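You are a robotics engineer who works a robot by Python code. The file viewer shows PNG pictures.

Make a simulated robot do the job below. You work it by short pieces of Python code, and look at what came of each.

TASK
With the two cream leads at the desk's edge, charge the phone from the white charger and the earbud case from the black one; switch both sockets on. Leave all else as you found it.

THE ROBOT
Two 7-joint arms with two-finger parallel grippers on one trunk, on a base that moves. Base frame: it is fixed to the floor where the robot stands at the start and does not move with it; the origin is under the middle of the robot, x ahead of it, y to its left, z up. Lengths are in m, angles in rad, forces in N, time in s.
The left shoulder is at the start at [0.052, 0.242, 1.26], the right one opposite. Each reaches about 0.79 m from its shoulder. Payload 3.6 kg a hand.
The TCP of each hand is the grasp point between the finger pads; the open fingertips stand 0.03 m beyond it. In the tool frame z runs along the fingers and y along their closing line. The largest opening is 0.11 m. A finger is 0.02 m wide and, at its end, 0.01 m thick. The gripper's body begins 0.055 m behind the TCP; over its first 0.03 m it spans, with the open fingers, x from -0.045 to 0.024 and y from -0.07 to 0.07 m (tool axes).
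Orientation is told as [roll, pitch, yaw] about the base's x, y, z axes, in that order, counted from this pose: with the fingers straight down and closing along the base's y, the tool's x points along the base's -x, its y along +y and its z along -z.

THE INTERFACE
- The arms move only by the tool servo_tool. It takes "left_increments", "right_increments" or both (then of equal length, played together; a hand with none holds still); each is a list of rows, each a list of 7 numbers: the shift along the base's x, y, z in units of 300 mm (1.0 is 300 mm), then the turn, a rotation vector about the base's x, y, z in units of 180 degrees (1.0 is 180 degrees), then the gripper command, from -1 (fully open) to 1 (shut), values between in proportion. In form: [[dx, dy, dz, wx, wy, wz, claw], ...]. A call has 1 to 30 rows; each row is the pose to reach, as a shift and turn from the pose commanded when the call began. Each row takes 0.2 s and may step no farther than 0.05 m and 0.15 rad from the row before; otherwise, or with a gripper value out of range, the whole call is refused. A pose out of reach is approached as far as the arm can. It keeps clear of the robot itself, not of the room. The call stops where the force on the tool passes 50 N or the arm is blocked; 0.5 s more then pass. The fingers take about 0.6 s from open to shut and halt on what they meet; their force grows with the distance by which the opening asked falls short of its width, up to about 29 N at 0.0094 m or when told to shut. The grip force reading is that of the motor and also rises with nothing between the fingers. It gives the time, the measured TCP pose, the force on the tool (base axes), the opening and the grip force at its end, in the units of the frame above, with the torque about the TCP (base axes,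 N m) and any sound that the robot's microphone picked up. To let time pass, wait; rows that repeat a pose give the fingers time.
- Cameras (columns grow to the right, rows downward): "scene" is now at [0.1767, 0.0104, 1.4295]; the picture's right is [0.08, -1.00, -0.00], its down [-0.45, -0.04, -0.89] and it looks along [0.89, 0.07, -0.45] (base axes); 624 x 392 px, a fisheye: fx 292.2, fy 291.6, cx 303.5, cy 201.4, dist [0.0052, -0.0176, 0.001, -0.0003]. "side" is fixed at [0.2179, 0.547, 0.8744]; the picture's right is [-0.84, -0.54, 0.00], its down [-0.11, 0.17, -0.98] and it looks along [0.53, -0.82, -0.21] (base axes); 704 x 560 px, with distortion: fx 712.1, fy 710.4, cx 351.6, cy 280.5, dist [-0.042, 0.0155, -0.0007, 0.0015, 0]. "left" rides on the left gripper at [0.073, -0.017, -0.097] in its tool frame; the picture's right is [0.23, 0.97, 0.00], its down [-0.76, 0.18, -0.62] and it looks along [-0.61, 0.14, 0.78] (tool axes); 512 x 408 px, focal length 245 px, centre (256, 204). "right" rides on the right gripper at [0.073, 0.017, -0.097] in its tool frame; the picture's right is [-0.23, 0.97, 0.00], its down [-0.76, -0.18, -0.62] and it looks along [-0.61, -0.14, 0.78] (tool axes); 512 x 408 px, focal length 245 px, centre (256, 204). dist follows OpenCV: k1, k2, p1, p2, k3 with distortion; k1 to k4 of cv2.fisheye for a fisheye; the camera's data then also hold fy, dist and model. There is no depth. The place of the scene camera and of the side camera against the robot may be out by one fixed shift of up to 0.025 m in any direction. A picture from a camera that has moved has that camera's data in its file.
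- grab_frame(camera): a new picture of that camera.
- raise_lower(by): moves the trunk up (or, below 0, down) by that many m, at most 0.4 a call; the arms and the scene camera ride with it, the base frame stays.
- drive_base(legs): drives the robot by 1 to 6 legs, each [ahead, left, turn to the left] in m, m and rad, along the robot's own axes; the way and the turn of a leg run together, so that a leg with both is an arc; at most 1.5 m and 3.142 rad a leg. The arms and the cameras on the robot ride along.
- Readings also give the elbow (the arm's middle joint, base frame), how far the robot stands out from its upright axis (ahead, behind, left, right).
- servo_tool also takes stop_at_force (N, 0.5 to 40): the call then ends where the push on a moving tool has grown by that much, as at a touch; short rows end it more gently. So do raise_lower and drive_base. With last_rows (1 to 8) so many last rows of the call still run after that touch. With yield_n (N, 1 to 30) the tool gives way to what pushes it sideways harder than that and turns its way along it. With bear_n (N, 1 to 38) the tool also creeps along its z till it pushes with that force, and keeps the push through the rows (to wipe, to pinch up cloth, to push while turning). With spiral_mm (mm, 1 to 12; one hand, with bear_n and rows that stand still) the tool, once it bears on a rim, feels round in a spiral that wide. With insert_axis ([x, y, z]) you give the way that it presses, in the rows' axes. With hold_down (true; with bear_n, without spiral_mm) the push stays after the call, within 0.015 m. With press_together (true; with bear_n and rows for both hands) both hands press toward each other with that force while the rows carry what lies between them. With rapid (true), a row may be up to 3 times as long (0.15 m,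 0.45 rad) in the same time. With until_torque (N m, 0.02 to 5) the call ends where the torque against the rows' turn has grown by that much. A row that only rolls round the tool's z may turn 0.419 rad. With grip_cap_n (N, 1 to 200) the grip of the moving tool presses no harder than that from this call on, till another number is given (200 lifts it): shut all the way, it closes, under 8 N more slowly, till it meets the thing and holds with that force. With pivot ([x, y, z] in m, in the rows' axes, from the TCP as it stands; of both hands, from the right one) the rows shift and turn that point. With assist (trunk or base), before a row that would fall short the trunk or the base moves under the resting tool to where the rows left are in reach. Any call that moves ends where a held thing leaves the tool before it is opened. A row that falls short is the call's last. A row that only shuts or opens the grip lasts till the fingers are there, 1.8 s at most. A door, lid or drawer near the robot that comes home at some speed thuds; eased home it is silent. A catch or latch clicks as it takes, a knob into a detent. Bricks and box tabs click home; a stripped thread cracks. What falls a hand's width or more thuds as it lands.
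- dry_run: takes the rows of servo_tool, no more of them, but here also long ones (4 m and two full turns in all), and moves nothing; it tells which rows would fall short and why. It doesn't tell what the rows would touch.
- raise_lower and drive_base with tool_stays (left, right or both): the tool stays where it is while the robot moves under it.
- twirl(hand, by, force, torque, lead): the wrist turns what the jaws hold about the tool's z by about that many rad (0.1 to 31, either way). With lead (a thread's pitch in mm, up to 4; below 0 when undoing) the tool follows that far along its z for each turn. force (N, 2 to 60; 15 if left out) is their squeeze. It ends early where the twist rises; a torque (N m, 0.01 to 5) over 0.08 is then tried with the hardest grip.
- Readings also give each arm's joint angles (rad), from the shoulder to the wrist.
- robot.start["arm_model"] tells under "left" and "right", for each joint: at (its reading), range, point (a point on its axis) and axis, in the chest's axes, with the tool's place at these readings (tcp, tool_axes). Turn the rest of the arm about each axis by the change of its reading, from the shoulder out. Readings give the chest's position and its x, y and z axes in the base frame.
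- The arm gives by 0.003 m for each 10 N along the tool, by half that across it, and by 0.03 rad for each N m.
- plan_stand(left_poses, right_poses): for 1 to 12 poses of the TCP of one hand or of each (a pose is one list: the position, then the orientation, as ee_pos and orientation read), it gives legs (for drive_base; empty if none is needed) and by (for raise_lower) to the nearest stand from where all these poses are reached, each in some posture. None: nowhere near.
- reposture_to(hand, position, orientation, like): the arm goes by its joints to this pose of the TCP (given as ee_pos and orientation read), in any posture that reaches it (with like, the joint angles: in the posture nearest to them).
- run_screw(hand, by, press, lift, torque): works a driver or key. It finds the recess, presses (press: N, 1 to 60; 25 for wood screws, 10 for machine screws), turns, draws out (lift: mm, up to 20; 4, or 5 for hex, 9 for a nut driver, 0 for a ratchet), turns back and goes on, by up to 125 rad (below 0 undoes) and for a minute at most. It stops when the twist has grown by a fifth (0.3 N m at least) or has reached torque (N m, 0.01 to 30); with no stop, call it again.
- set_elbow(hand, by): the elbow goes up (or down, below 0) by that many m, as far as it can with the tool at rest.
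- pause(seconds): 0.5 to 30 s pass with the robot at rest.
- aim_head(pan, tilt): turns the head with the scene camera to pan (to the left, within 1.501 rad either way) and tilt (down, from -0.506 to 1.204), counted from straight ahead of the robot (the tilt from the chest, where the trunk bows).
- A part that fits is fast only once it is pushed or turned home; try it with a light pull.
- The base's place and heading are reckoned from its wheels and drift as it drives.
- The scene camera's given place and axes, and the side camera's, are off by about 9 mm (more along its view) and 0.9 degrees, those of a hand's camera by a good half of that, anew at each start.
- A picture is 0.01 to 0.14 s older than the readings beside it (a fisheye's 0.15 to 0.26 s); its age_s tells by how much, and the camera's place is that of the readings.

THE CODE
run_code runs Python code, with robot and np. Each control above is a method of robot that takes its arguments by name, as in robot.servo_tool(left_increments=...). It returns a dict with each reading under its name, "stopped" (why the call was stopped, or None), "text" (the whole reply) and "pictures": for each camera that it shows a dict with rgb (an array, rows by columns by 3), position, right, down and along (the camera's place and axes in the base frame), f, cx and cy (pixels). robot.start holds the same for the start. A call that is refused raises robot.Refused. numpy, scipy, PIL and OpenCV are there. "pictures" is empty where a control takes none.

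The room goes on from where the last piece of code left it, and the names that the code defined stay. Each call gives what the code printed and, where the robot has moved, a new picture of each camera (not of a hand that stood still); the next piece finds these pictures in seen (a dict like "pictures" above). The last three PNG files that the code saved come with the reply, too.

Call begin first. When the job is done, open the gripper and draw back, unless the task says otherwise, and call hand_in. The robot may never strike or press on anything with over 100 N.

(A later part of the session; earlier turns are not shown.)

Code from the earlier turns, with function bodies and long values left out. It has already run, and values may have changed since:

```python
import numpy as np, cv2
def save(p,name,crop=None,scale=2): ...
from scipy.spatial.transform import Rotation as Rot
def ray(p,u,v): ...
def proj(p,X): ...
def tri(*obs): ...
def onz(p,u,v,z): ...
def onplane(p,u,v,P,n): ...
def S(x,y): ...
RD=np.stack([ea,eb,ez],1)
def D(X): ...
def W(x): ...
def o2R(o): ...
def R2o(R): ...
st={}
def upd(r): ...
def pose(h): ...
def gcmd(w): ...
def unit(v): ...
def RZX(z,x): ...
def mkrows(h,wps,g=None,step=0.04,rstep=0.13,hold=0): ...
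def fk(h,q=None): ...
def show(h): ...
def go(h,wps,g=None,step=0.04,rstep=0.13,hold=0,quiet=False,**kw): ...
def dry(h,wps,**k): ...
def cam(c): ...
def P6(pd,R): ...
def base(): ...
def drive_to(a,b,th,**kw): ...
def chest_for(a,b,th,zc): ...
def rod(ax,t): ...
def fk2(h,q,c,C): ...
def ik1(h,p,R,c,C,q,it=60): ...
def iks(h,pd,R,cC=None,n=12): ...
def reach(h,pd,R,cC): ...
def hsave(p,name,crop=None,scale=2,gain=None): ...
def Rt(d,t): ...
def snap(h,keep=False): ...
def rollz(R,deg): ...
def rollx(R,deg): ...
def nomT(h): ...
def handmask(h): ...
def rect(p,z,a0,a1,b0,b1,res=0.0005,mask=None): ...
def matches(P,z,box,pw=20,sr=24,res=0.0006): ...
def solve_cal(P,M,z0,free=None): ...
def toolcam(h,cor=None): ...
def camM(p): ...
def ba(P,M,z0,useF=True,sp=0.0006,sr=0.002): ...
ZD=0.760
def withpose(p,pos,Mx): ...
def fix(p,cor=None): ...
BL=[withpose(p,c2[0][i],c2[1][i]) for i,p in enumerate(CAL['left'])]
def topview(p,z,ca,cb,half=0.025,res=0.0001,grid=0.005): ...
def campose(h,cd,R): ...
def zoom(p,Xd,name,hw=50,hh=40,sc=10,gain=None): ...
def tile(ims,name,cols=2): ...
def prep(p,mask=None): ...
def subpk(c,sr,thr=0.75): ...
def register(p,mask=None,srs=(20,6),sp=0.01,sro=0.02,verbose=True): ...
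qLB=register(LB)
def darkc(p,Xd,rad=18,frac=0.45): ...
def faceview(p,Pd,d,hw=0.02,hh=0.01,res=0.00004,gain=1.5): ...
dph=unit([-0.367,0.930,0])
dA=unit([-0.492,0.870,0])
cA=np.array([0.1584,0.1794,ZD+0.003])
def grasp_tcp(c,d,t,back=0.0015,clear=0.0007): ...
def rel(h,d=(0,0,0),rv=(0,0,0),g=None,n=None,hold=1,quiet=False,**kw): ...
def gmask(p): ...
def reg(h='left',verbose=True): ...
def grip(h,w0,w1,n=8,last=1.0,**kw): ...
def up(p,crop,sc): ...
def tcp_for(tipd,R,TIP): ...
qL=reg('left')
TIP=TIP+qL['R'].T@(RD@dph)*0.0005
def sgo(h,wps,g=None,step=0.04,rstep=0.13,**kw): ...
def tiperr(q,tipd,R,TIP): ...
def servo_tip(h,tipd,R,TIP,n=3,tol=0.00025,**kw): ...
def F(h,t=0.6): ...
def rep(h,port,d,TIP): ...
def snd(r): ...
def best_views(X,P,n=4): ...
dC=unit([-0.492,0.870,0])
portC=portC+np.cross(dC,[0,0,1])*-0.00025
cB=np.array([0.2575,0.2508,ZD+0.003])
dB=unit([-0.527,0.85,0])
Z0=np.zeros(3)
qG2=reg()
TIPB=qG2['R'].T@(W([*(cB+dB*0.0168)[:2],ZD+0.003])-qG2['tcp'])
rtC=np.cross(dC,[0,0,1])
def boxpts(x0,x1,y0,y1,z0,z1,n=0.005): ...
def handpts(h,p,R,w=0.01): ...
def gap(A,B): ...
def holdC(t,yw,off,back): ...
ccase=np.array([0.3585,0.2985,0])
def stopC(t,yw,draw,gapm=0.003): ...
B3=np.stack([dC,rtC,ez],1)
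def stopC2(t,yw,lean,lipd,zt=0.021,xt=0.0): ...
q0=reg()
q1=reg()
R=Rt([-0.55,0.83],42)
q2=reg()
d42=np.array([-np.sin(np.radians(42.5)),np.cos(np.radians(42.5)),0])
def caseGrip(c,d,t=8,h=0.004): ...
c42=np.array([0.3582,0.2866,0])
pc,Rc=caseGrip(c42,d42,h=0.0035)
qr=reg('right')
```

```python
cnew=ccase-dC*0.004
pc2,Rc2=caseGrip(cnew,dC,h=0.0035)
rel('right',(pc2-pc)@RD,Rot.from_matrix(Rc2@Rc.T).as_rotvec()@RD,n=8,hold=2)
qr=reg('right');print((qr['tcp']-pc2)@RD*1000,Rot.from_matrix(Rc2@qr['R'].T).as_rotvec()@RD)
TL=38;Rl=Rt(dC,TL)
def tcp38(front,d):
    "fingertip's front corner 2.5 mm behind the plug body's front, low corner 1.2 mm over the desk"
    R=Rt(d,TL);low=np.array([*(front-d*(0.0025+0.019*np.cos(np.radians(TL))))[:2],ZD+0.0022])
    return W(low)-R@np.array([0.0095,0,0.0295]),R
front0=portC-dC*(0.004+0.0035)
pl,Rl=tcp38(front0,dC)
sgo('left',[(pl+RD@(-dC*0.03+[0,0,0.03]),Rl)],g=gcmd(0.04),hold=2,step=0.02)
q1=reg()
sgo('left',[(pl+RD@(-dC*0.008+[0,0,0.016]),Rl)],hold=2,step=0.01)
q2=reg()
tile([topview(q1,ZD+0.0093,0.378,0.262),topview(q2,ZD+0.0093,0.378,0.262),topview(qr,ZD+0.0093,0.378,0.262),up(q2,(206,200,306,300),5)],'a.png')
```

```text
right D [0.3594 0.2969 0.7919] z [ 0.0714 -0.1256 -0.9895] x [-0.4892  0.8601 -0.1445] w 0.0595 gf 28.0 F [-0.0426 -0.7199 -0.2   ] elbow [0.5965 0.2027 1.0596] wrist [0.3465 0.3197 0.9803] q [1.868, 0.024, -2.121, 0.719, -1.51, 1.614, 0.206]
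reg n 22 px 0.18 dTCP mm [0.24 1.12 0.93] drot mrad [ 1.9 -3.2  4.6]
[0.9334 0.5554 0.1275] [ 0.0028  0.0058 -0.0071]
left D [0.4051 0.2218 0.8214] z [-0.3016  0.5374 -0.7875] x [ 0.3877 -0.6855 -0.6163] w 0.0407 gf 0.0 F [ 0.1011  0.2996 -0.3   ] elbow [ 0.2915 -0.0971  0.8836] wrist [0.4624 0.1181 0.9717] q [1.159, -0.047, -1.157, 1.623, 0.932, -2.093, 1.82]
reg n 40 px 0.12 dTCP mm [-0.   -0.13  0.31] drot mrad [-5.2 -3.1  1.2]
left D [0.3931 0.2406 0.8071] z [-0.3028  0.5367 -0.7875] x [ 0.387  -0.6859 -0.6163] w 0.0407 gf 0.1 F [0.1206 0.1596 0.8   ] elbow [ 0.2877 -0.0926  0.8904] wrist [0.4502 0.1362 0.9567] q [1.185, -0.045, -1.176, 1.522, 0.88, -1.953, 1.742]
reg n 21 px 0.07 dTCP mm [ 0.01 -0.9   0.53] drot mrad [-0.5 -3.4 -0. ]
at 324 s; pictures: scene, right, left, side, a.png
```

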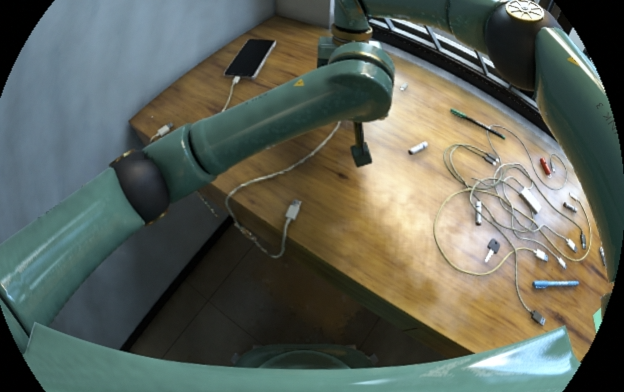

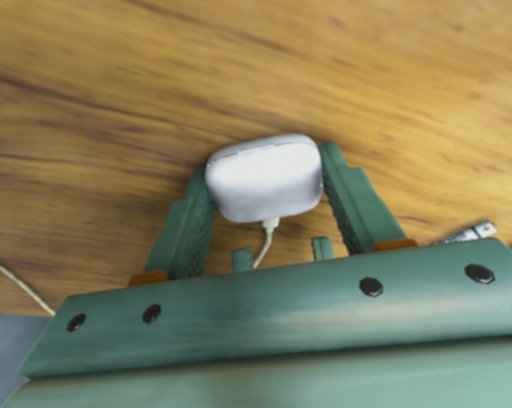

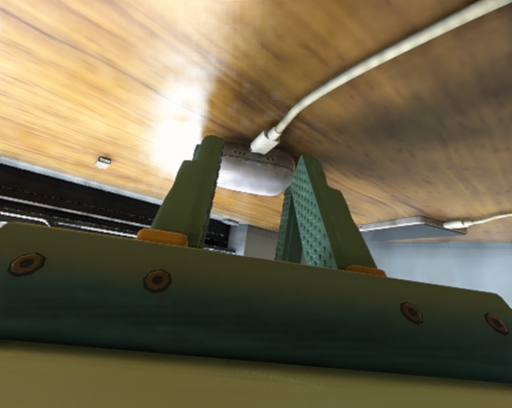

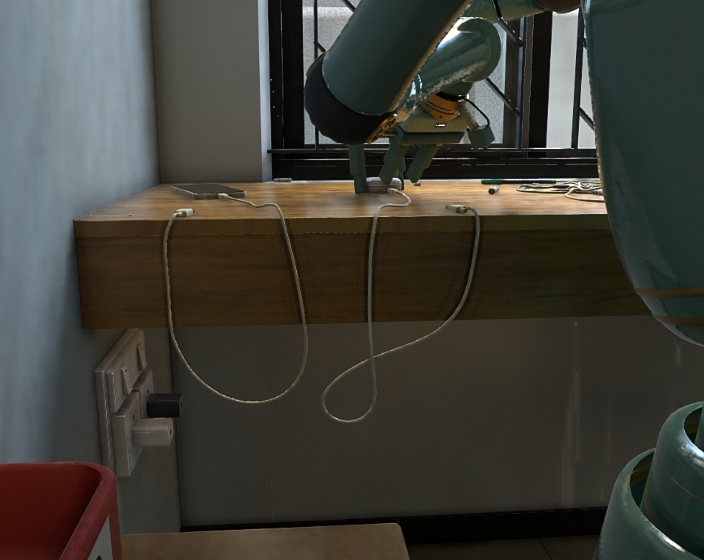

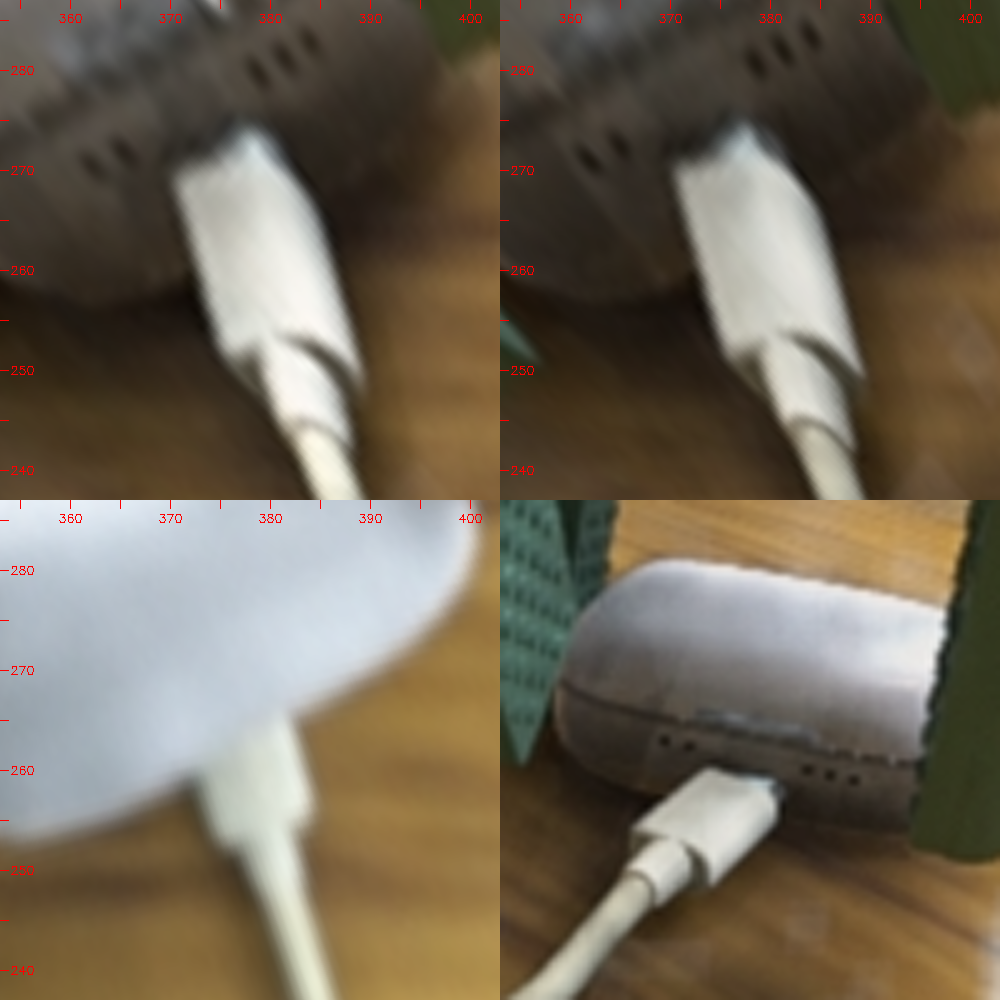

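```python
portC2=np.array([0.3732,0.2747,ZD+0.0064])
pl,Rl=tcp38(portC2-dC*0.0033,dC)
q=servo_tip('left',D(pl)+[0,0,0.005],Rl,Z0,n=1,stop_at_force=4)
q=servo_tip('left',D(pl),Rl,Z0,n=2,tol=0.0004,stop_at_force=3)
q_o=q
grip('left',0.034,0.006,n=14)
q=reg();print((q['tcp']-pl)@RD*1000,F('left')@B3)
qr=reg('right')
tile([up(q_o,(206,190,306,290),5),up(q,(206,190,306,290),5),topview(qr,ZD+0.0093,0.378,0.262),topview(q,ZD+0.0093,0.378,0.262)],'a.png')
```

```text
err mm [ -4.63   7.39 -11.07] mrad [-0.1  2.6  0.7] F [0.1206 0.1596 0.8   ]
err mm [0.95 0.21 0.99] mrad [3.1 6.7 2. ] F [-0.039   0.2801  0.6   ]
err mm [ 0.85 -0.05 -3.45] mrad [8.3 4.4 1.1] F [-0.039   0.2801  0.6   ]
err mm [-0.08 -0.72  0.77] mrad [10.4 -2.9 -1.4] F [-0.7217 -0.4574 -0.7   ]
register: too few 5
err mm [ 0.08  1.95 -0.06] mrad [-15.4   1.2   1.8] F [-0.1986  0.4007 -0.6   ]
left D [0.3886 0.2464 0.7929] z [-0.2982  0.5474 -0.7819] x [ 0.3883 -0.6787 -0.6233] w 0.0098 gf 29.1 F [-0.1188  0.3404 -0.3   ] elbow [ 0.2866 -0.0911  0.8899] wrist [0.4462 0.1417 0.9414] q [1.182, -0.042, -1.197, 1.475, 0.827, -1.859, 1.707]
reg n 21 px 0.13 dTCP mm [-0.34  0.26 -0.14] drot mrad [1.2 0.1 0.2]
[ 0.2165 -0.1317  0.9341] [-0.5659 -0.2997  0.1   ]
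reg n 22 px 0.17 dTCP mm [0.63 0.78 0.96] drot mrad [4.2 5.4 0.7]
at 332 s; pictures: scene, left, side, a.png
```

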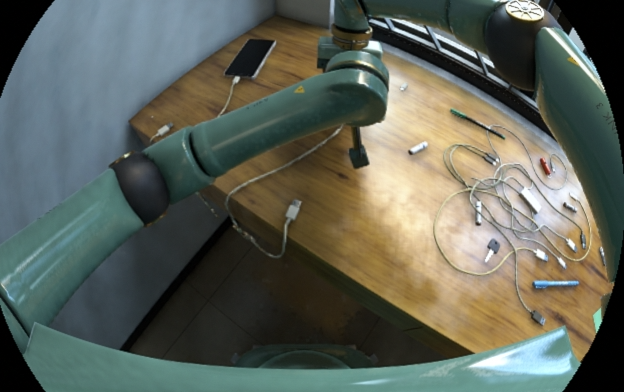

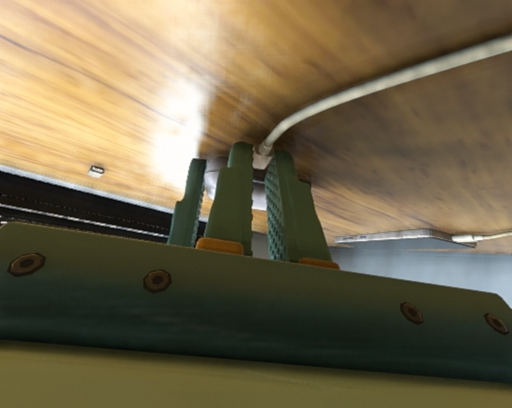

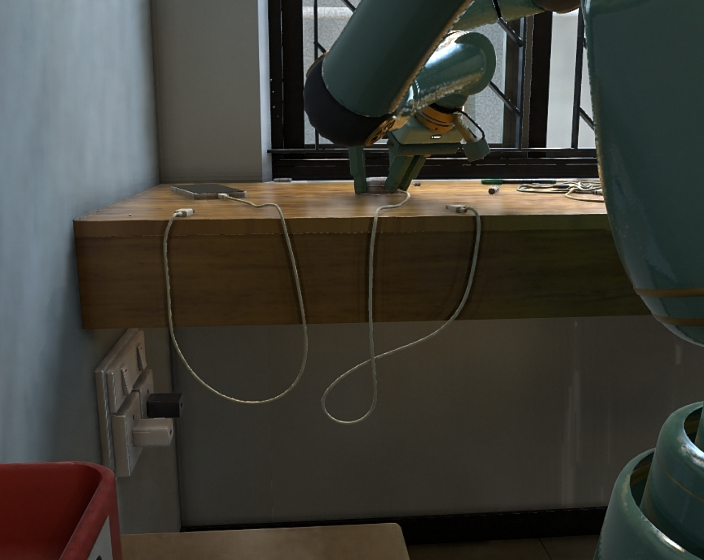

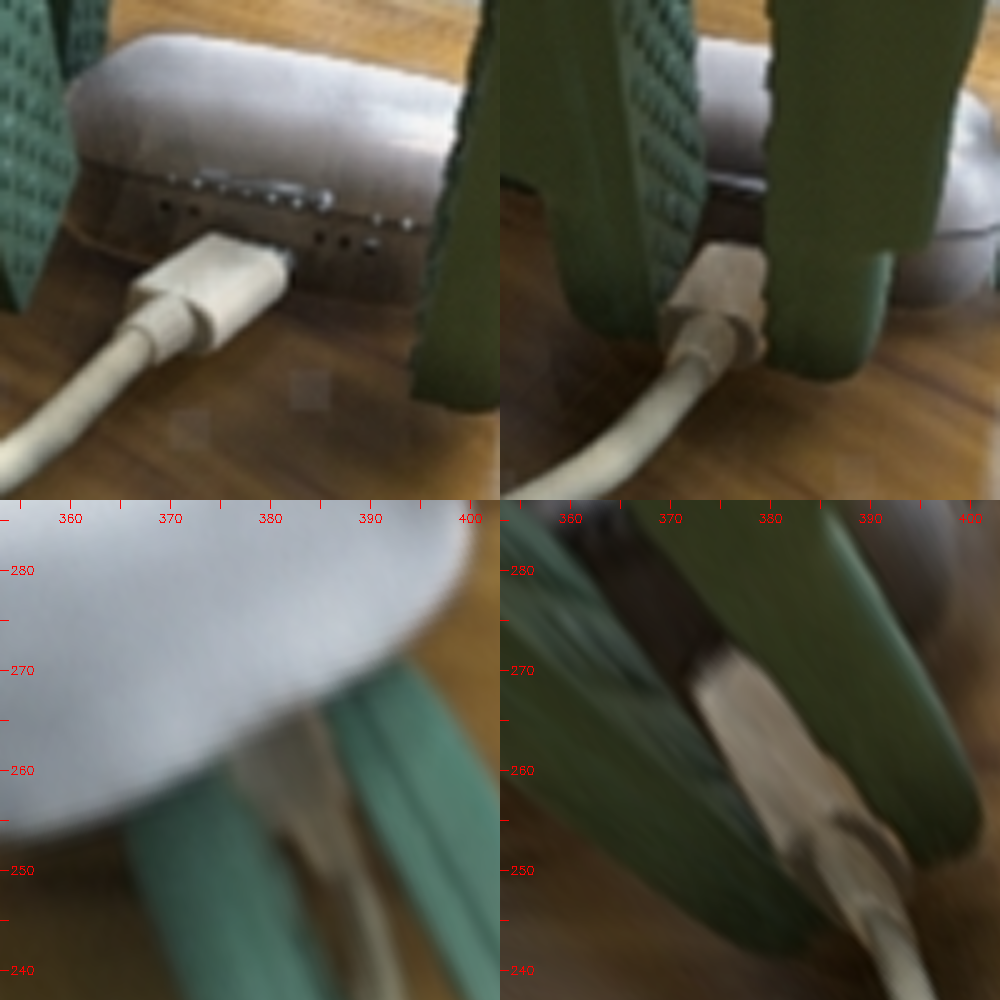

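```python
TIPC=q['R'].T@(W(portC2+dC*0.003)-q['tcp'])
ims=[];snapped=False
for i in range(16):
    r=rel('left',dC*0.0011,n=2,quiet=True);snd(r);snapped|=('heard' in r)
    q=rep('left',portC2,dC,TIPC);fr=np.array(st['right_wrist_force'])@RD;print('   R',round(fr@dC,1),round(fr@rtC,1),round(fr[2],1))
    ims.append(up(q,(236,218,276,258),6))
    if np.array(st['left_wrist_force'])@RD@dC<-(14 if snapped else 17): break
tile(ims,'a.png',4)
qr=reg('right');save(qr,'b.png',(150,100,380,260),4)
```

```text
tip fwd,right,up mm [ 3.5  -0.25  0.19] F [-2.3  0.8  0.3] w 0.0098
   R 2.8 -1.3 -0.4
tip fwd,right,up mm [3.56 0.42 0.5 ] F [-4.   0.9 -0.4] w 0.0098
   R 3.1 -0.9 -0.5
tip fwd,right,up mm [3.27 0.5  0.73] F [-4.2  1.4 -0.3] w 0.0098
   R 4.1 -1.3 0.2
tip fwd,right,up mm [4.4  0.16 0.53] F [-5.6  2.1 -0.5] w 0.0098
   R 5.9 -2.1 0.0
tip fwd,right,up mm [4.7  0.42 0.55] F [-7.3  1.2  0.4] w 0.0098
   R 7.7 -1.7 0.7
tip fwd,right,up mm [6.15 0.5  0.46] F [-9.2  1.2  0.7] w 0.0098
   R 9.0 -1.1 -0.5
tip fwd,right,up mm [6.18 0.81 0.54] F [-10.1   1.8   0.3] w 0.0098
   R 9.9 -2.8 0.4
tip fwd,right,up mm [6.89 1.   0.22] F [-11.3   1.8  -0.2] w 0.0098
   R 10.8 -1.3 0.1
tip fwd,right,up mm [7.44 0.67 0.06] F [-12.4   0.4   2.1] w 0.0098
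   R 11.3 -1.3 -0.5
tip fwd,right,up mm [7.58 1.58 0.62] F [-13.9   0.2   0.6] w 0.0097
   R 14.3 -1.1 0.3
tip fwd,right,up mm [8.47 1.53 0.58] F [-16.    0.6   0.9] w 0.0097
   R 16.4 -1.3 0.8
tip fwd,right,up mm [8.64 1.42 0.7 ] F [-17.9   2.1   1.7] w 0.0097
   R 18.1 -1.7 0.0
reg n 20 px 0.16 dTCP mm [-0.52  0.22  1.47] drot mrad [ 5.5  2.5 -0.4]
at 348 s; pictures: scene, right, left, side, a.png, b.png
```

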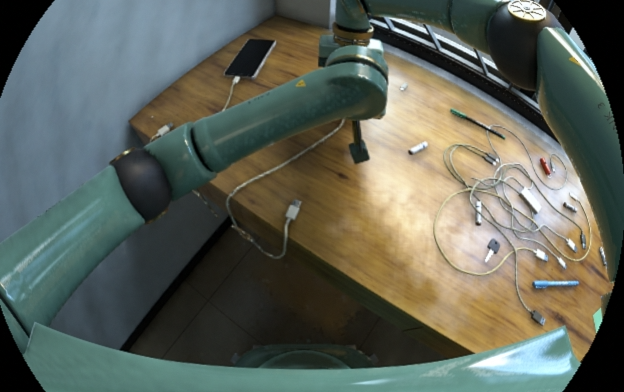

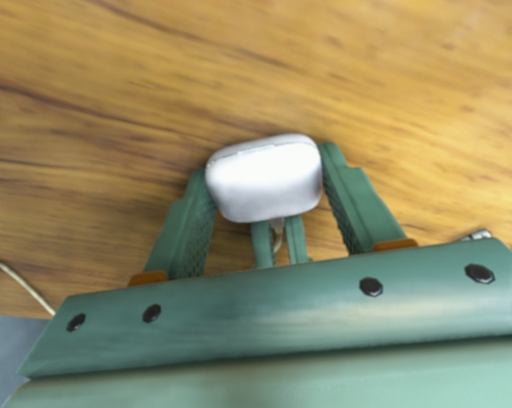

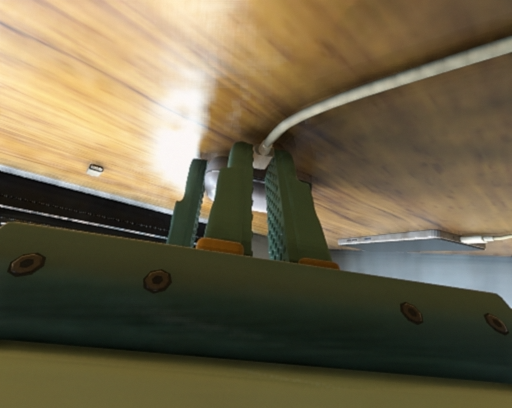

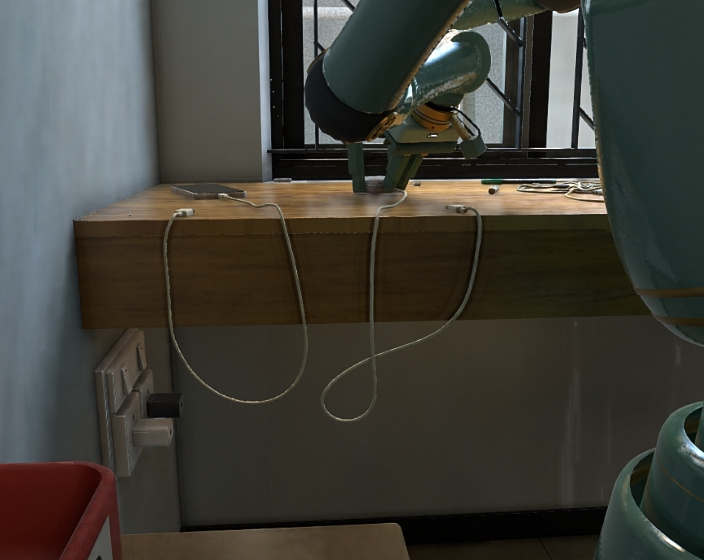

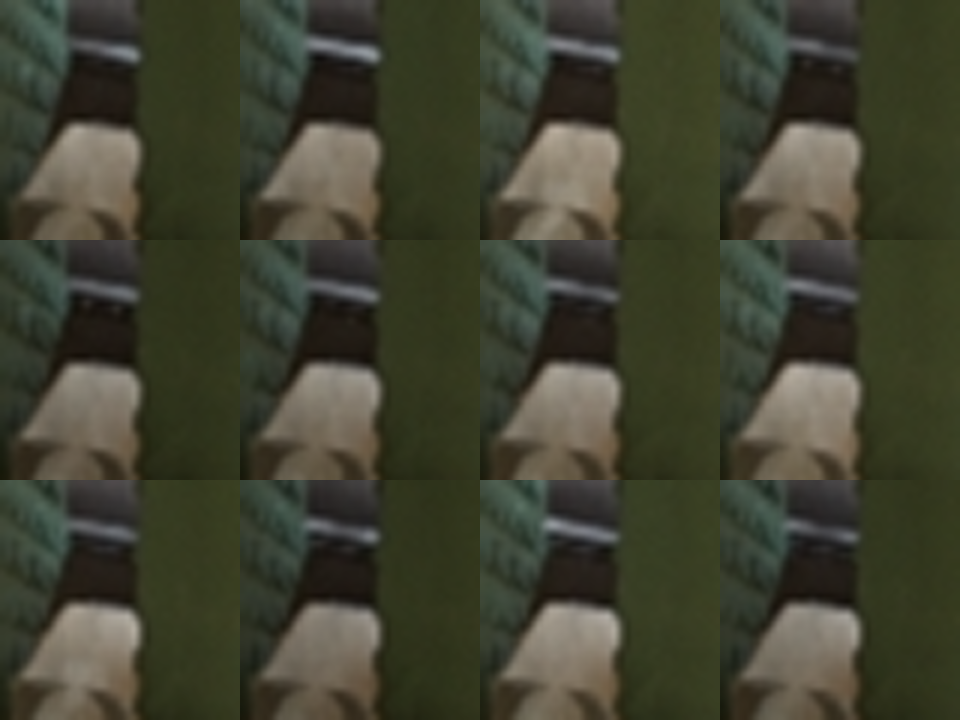

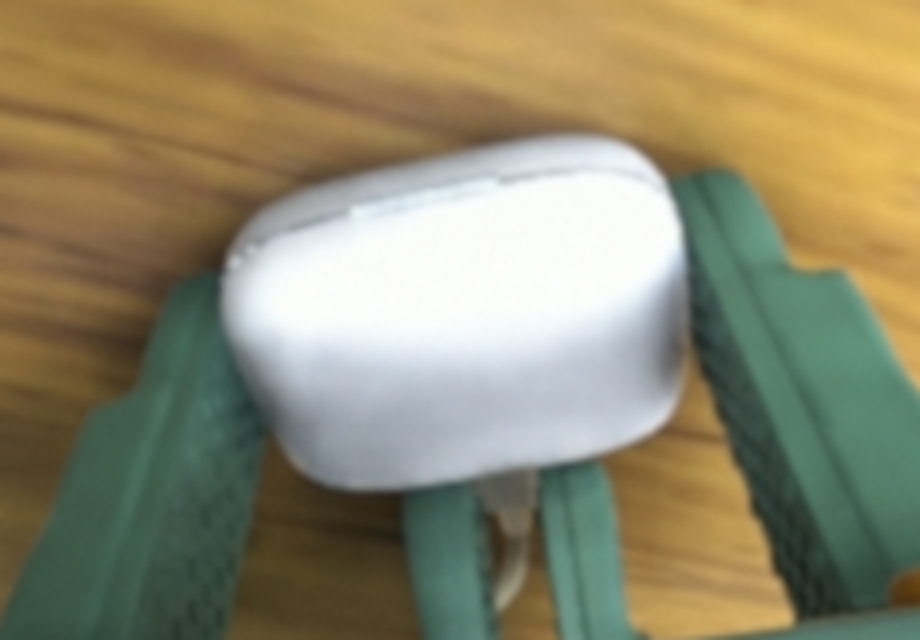

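```python
r=upd(robot.pause(seconds=3));snd(r)
for h,qq in(('left',q),('right',qr)):
    f=np.array(r[h+'_wrist_force'])@RD@B3;t=np.array(r[h+'_wrist_torque'])@RD@B3
    print(h,'F',f,'T',t,'TCP rel port',(D(qq['tcp'])-portC2)@B3,'contact z',D(qq['tcp'])[2]-ZD-(t[1]-(0.025 if h=='left' else -0.03)*f[2])/f[0],'lat',t[2]/f[0])
print('left z axis',q['R'][:,2]@RD@B3,'y',q['R'][:,1]@RD@B3,'right z',qr['R'][:,2]@RD@B3,'y',qr['R'][:,1]@RD@B3)
ims=[snap('left')['rgb'].astype(float) for i in range(4)]
m=np.mean(ims,0)[::-1,::-1][195:275,216:296];m=np.clip((m/255)**0.6*255*1.2,0,255).astype(np.uint8)
save(m,'a.png',None,12)
sdn=cam('side');save(sdn,'b.png',(340,160,430,210),10)
```

```text
left F [-18.0911   0.7574   1.    ] T [-0.0083 -0.4215 -0.11  ] TCP rel port [-0.0256  0.0011  0.027 ] contact z 0.008760550242672725 lat 0.00608035279750814
right F [16.8247 -2.1703 -0.6   ] T [0.0545 0.4777 0.03  ] TCP rel port [0.0335 0.0012 0.0275] contact z 0.006565302896777609 lat 0.001783095480665844
left z axis [ 0.6123  0.0199 -0.7904] y [ 0.011  -0.9998 -0.0167] right z [-0.1118 -0.0046 -0.9937] y [ 0.0063  1.     -0.0054]
at 351 s; pictures: scene, side, a.png, b.png
```

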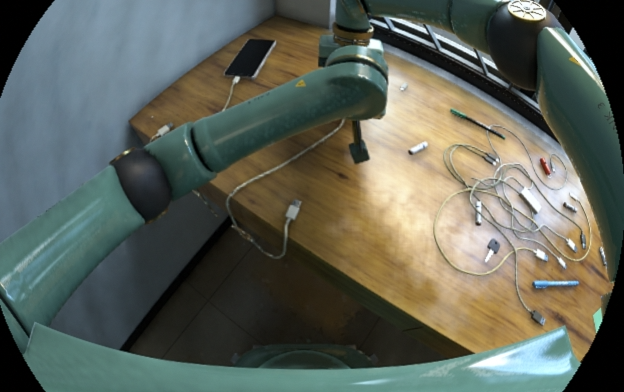

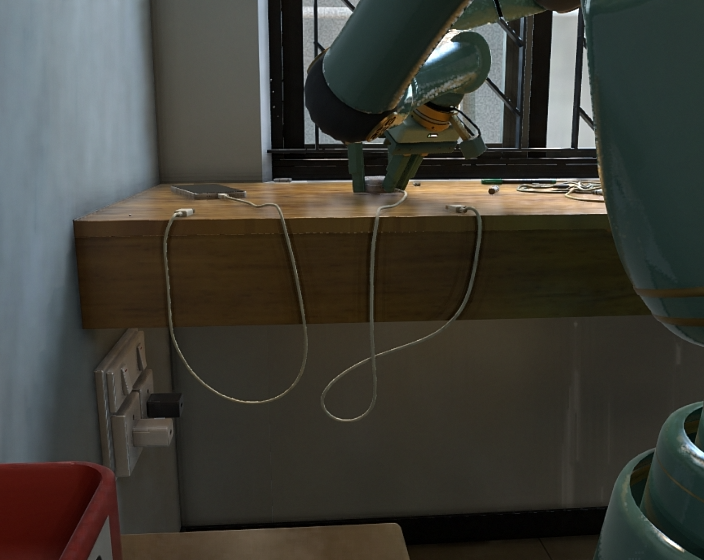

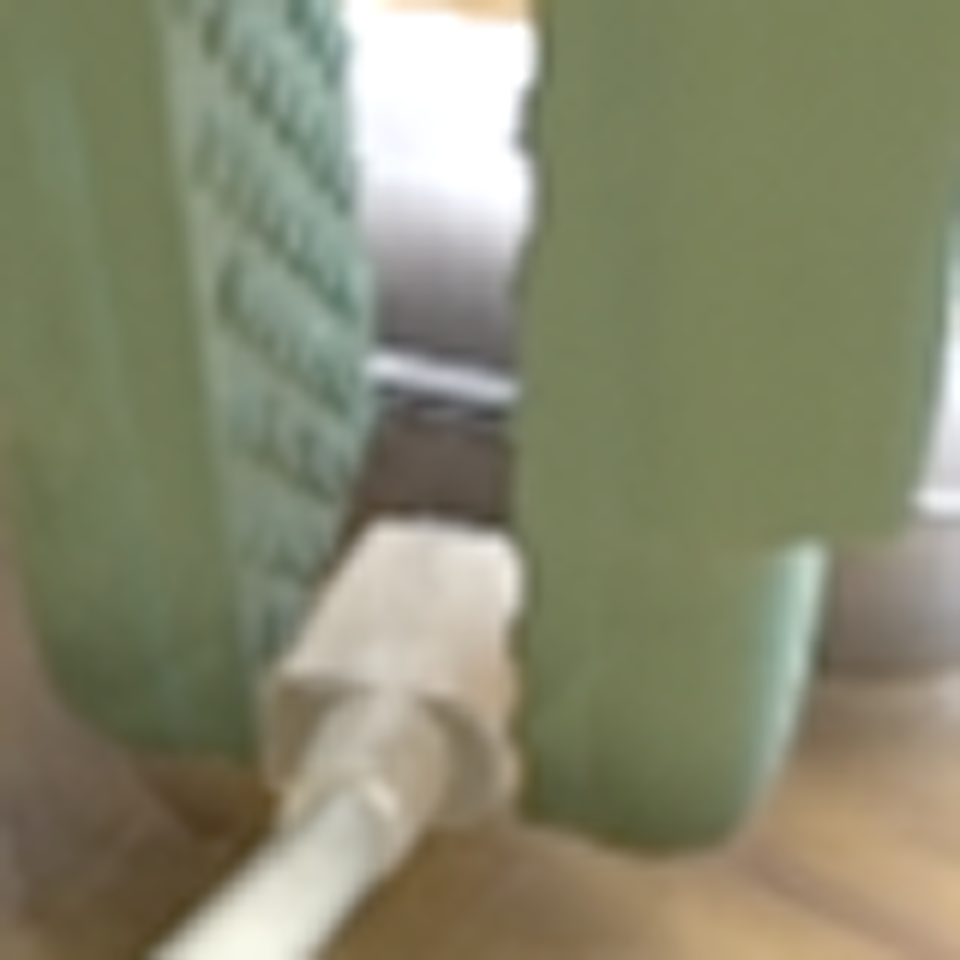

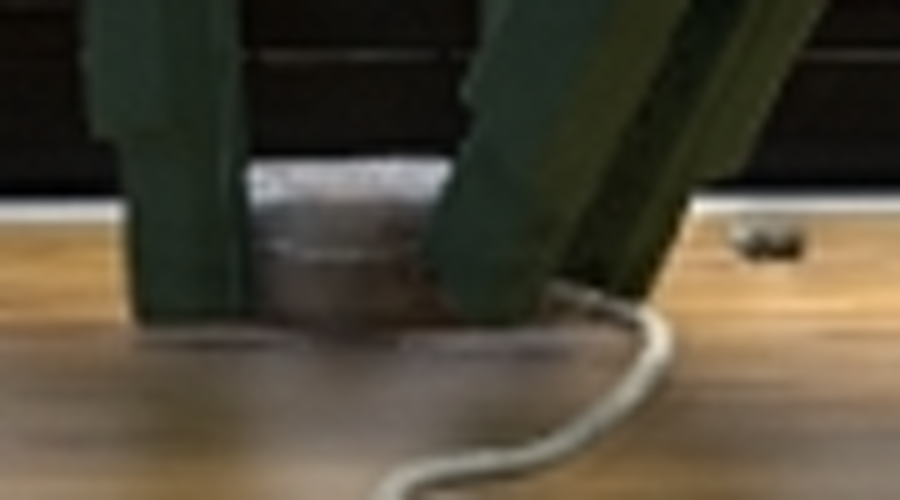

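```python
def F(h,t=0.6):
    r=upd(robot.pause(seconds=t));snd(r);return np.array(r[h+'_wrist_force'])@RD
rel('left',-dC*0.012,n=6,quiet=True);q=rep('left',portC2,dC,TIPC)
for i in range(6):
    r=rel('left',-dC*0.0015,n=2,quiet=True);snd(r);q=rep('left',portC2,dC,TIPC)
rel('left',-dC*0.022+[0,0,0.003],n=6,quiet=True);q=rep('left',portC2,dC,TIPC)
qr=reg('right')
tile([up(q,(216,195,296,275),6),cv2.resize(qr['rgb'][190:270,235:315],None,fx=6,fy=6,interpolation=cv2.INTER_CUBIC)],'a.png')
```

```text
tip fwd,right,up mm [ 2.83 -0.31  0.2 ] F [-0.9  3.1 -0.3] w 0.0097
tip fwd,right,up mm [ 1.65 -0.05  0.26] F [2.6 0.7 0.6] w 0.0097
tip fwd,right,up mm [ 0.97 -0.35  0.22] F [3.  2.1 0.5] w 0.0097
tip fwd,right,up mm [-1.51 -0.99  0.37] F [-0.4  0.2  0. ] w 0.0097
tip fwd,right,up mm [-3.11 -0.81  0.9 ] F [ 0.4 -0.2  0.1] w 0.0097
tip fwd,right,up mm [-4.72 -0.54  1.25] F [ 0.3  0.4 -0.6] w 0.0097
tip fwd,right,up mm [-5.23 -0.56  0.68] F [-0.9 -0.   0.2] w 0.0097
tip fwd,right,up mm [-27.11  -0.33   3.11] F [-0.5  0.6 -0.5] w 0.0097
reg n 19 px 0.16 dTCP mm [-0.41  0.32  1.32] drot mrad [-1.  -3.4  4.4]
at 364 s; pictures: scene, right, left, side, a.png
```

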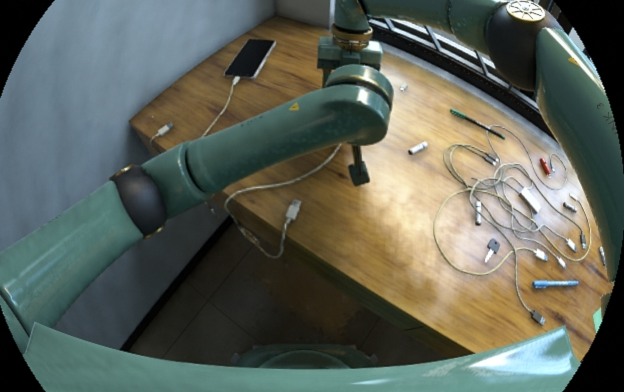

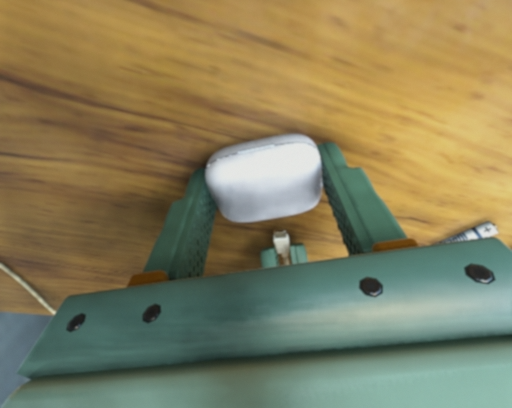

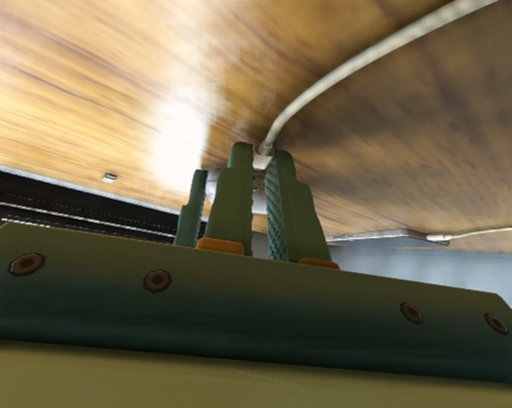

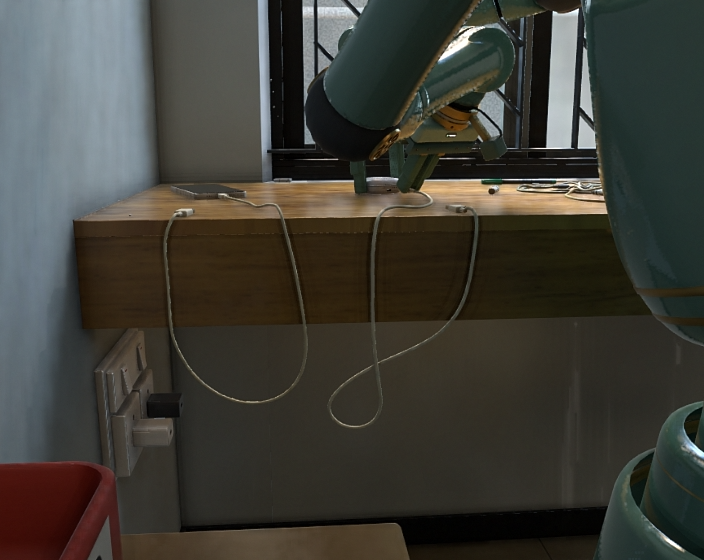

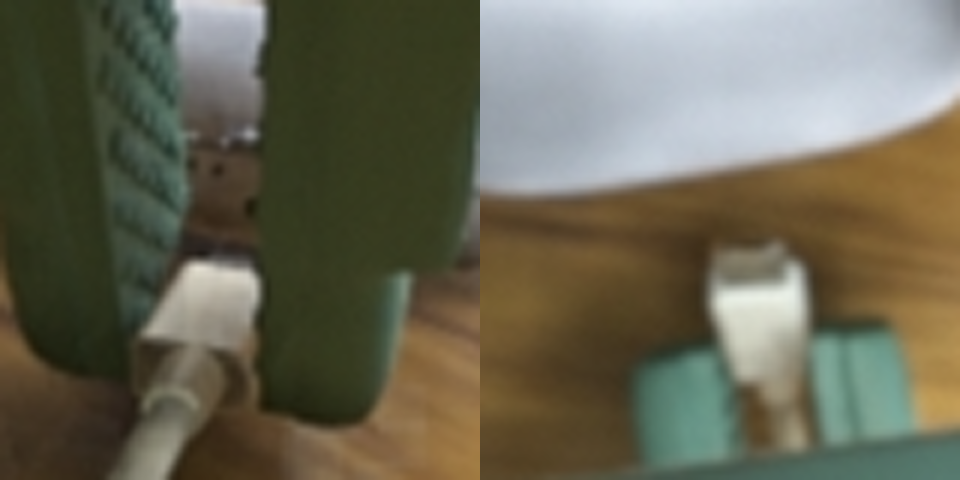

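```python
def overlay(p,segs,centre,hw=30,sc=8,gam=0.75,flip=False,imgs=None):
    u,v=proj(p,centre);x0=int(np.clip(u-hw,0,p['rgb'].shape[1]-2*hw));y0=int(np.clip(v-hw,0,p['rgb'].shape[0]-2*hw))
    src=p['rgb'] if imgs is None else imgs
    im=(255*(np.clip(src[y0:y0+2*hw,x0:x0+2*hw]/255.,0,1))**gam).astype(np.uint8);im=cv2.resize(im,None,fx=sc,fy=sc,interpolation=cv2.INTER_CUBIC)
    for A_,B_ in segs:
        a=(proj(p,A_)-[x0,y0]+0.5)*sc;b=(proj(p,B_)-[x0,y0]+0.5)*sc
        cv2.line(im,tuple(int(x*16) for x in a),tuple(int(x*16) for x in b),(255,0,0),1,cv2.LINE_AA,4)
    return im[::-1,::-1].copy() if flip else im
def boxsegs(c,ax,ly,up_,x0,x1,w,h):
    P=lambda i,j,k:c+ax*(x0,x1)[i]+ly*w/2*(2*j-1)+up_*h/2*(2*k-1)
    S_=[]
    for i in(0,1):
        for j in(0,1): S_+=[(P(0,i,j),P(1,i,j)),(P(i,0,j),P(i,1,j)),(P(i,j,0),P(i,j,1))]
    return S_
def plugsegs(tip,ax,ly,dims=(0.0066,0.0082,0.0024,0.0192,0.0104,0.006)):
    up_=np.cross(ly,ax);ml,mw,mh,bl,bw,bh=dims
    return boxsegs(tip,ax,ly,up_,-ml,0,mw,mh)+boxsegs(tip,ax,ly,up_,-ml-bl,-ml,bw,bh)
def avg(h,n=4): return np.mean([snap(h)['rgb'].astype(float) for i in range(n)],0)
rel('left',dC*0.008+[0,0,0.016],n=3,quiet=True,hold=2)
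q=reg();qr=reg('right');aL=avg('left');aR=avg('right')
tipw=q['tcp']+q['R']@TIPC;segs=plugsegs(tipw-RD@dC*0.0007,RD@dC,RD@rtC)
tile([overlay(q,segs,tipw-RD@dC*0.012,flip=True,imgs=aL),overlay(qr,segs,tipw-RD@dC*0.01,imgs=aR),overlay(q,[],tipw-RD@dC*0.012,flip=True,imgs=aL),overlay(qr,[],tipw-RD@dC*0.01,imgs=aR)],'a.png')
qq=dict(q);qq['rgb']=aL.astype(np.uint8)
tile([faceview(qq,portC2,dC,hw=0.02,hh=0.01,res=0.00005,gain=2)],'b.png',1)
```

```text
reg n 32 px 0.13 dTCP mm [1.03 0.47 0.37] drot mrad [-2.8 -3.3 -1.6]
reg n 23 px 0.14 dTCP mm [-0.12  0.26  1.17] drot mrad [0.4 0.9 1.5]
at 365 s; pictures: scene, left, side, a.png, b.png
```

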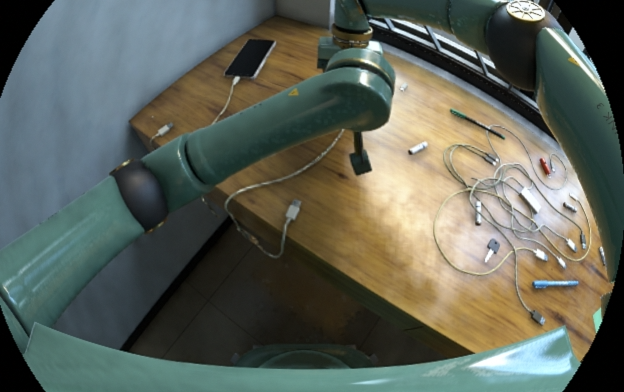

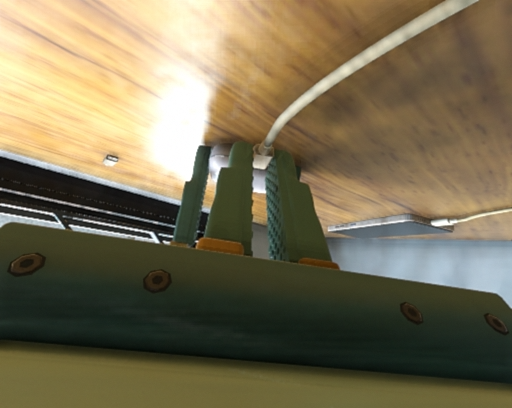

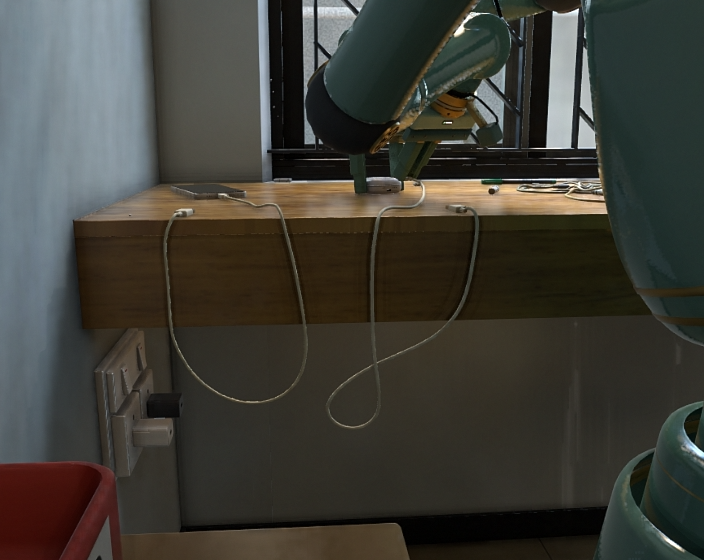

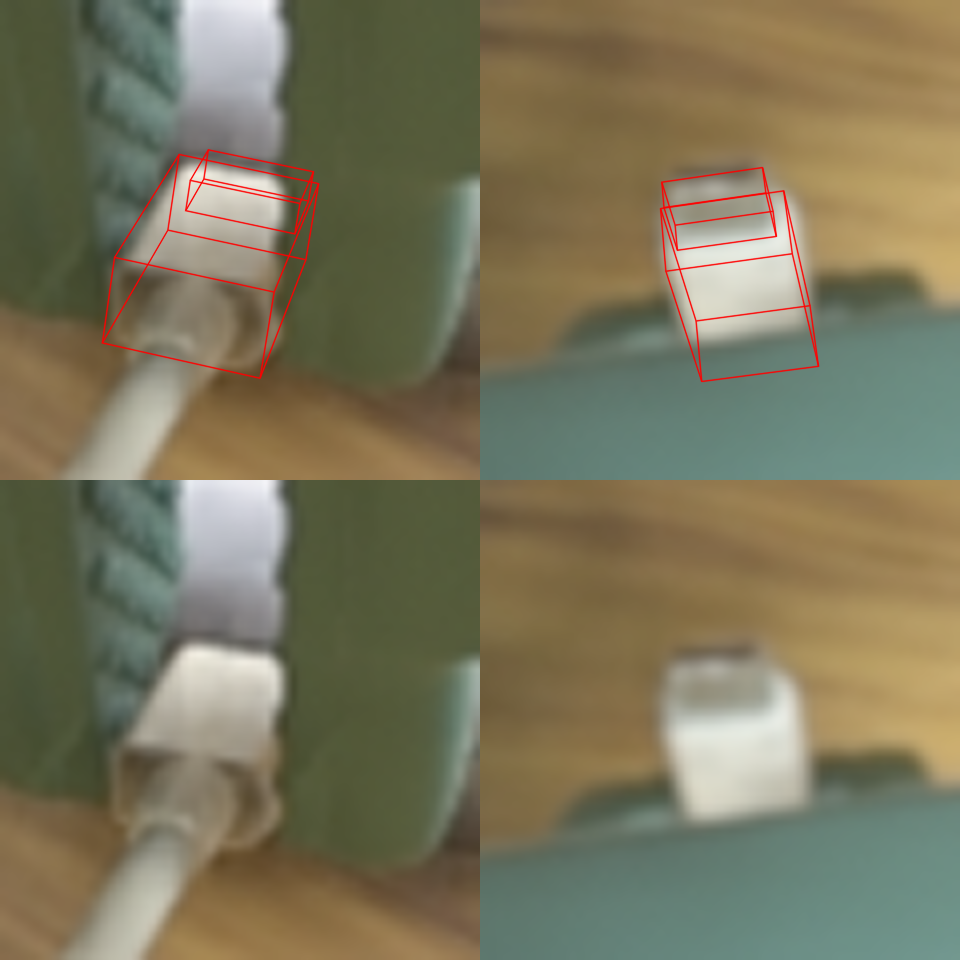

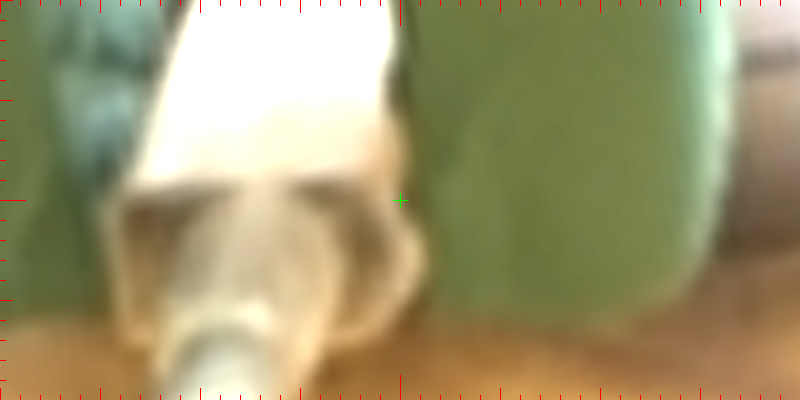

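```python
def rearview(p,TIPx,d,gain=2.2):
    c=D(p['tcp']+p['R']@TIPx)-d*0.0265
    return faceview(p,c,d,hw=0.008,hh=0.008,res=0.00005,gain=gain)
ims=[rearview(qL,TIP,dph),rearview(qG2,TIPB,dB),rearview(qq,TIPC,dC,1.6),
     faceview(BL[12],cA-dA*0.0096,dA,hw=0.008,hh=0.008,res=0.00005,gain=1.1),faceview(qLB,cB-dB*0.0096,dB,hw=0.008,hh=0.008,res=0.00005,gain=1.1),faceview(q2,np.array([0.3797,0.2522,ZD+0.0064]),unit([-0.26,0.966,0]),hw=0.008,hh=0.008,res=0.00005,gain=1.1)]
tile(ims,'a.png',3)
```

```text
at 365 s; pictures: a.png
```

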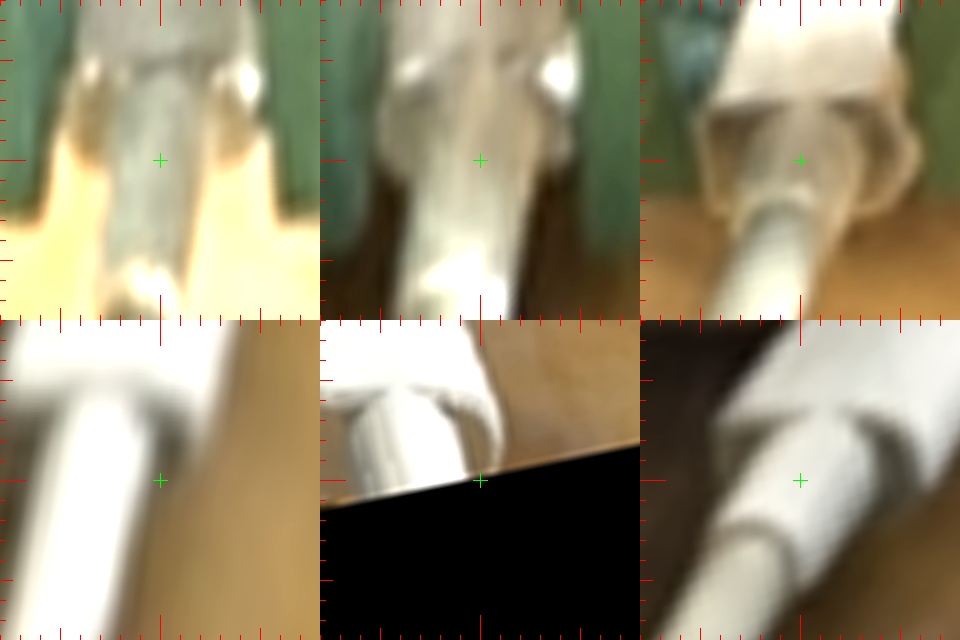

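```python
TIPC=TIPC+q['R'].T@(RD@(-dC*0.0007+[0,0,-0.0004]))
Rl2=Rot.from_rotvec(RD@dC*np.radians(2.5)).as_matrix()@Rl
portC2=portC2-rtC*0.0002
q=servo_tip('left',portC2-dC*0.008,Rl2,TIPC,n=2,tol=0.0004)
q=servo_tip('left',portC2-dC*0.003,Rl2,TIPC,n=2,tol=0.0004)
CASE_T=qr['R'].T@(W(portC2)-qr['tcp']);CASE_R=qr['R'].T@RD@B3
def rep2():
    r=upd(robot.pause(seconds=0.6));snd(r)
    q=reg('left',False);qr=reg('right',False)
    e=(q['tcp']+q['R']@TIPC-qr['tcp']-qr['R']@CASE_T)@RD@B3
    f=np.array(r['left_wrist_force'])@RD@B3;fr=np.array(r['right_wrist_force'])@RD@B3;t=np.array(r['left_wrist_torque'])@RD@B3
    print('depth,right,up',(e*1000).round(1),'F',((f-fr)/2).round(1),'TL',t.round(2));return q,qr,(f-fr)/2,e
for i in range(14):
    r=rel('left',dC*0.0012,n=2,quiet=True);snd(r)
    q,qr,f,e=rep2()
    if f[0]<-10: break
```

```text
err mm [ -5.73  11.62 -19.27] mrad [-39.   39.9  -1.5] F [-0.0426 -0.7199  0.1   ]
err mm [-1.05 -0.37 -0.37] mrad [ 4.7 -1.2 -2.6] F [-0.2765  0.961   0.5   ]
err mm [ 0.9  -0.4   0.77] mrad [ 4.1 -0.2 -2.9] F [-0.1188  0.3404  0.7   ]
err mm [-1.29  3.95  0.84] mrad [ 2.9 -0.5 -2.4] F [-0.1188  0.3404  0.7   ]
err mm [-0.34  0.38 -0.76] mrad [ 4.6 -1.1 -3.1] F [ 0.078  -0.5603 -0.6   ]
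err mm [ 0.71 -0.05  0.77] mrad [ 4.2 -1.3 -3. ] F [0.1614 0.3794 0.2   ]
depth,right,up [-1.4  0.5 -0.3] F [-0.5 -0.6  0.2] TL [0.01 0.04 0.02]
depth,right,up [-0.8  0.5 -0. ] F [-1.7  0.3 -0.8] TL [-0.02 -0.07 -0.03]
depth,right,up [ 0.2 -0.1 -0.1] F [-2.2  0.2  0.2] TL [ 0.01  0.01 -0.03]
depth,right,up [ 0.4 -0.  -0.1] F [-3.9 -0.   0. ] TL [-0.01 -0.06  0.02]
depth,right,up [ 0.5 -0.  -0. ] F [-4.9  0.4  0.6] TL [-0.01 -0.1  -0.02]
depth,right,up [0.9 0.4 0.1] F [-5.7 -0.2  0.6] TL [-0.   -0.08  0.  ]
depth,right,up [ 1.7 -0.1 -0.2] F [-7.8 -0.8  1. ] TL [ 0.02 -0.14  0.05]
depth,right,up [0.8 0.7 0. ] F [-7.6 -0.3 -0. ] TL [ 0.02 -0.2   0.03]
depth,right,up [ 1.9 -0.1 -0.1] F [-9.3  0.1  0.8] TL [-0.01 -0.22 -0.03]
depth,right,up [ 2.3 -0.2 -0.5] F [-11.9  -1.1   1. ] TL [ 0.06 -0.26  0.06]
at 383 s; pictures: scene, left, side
```

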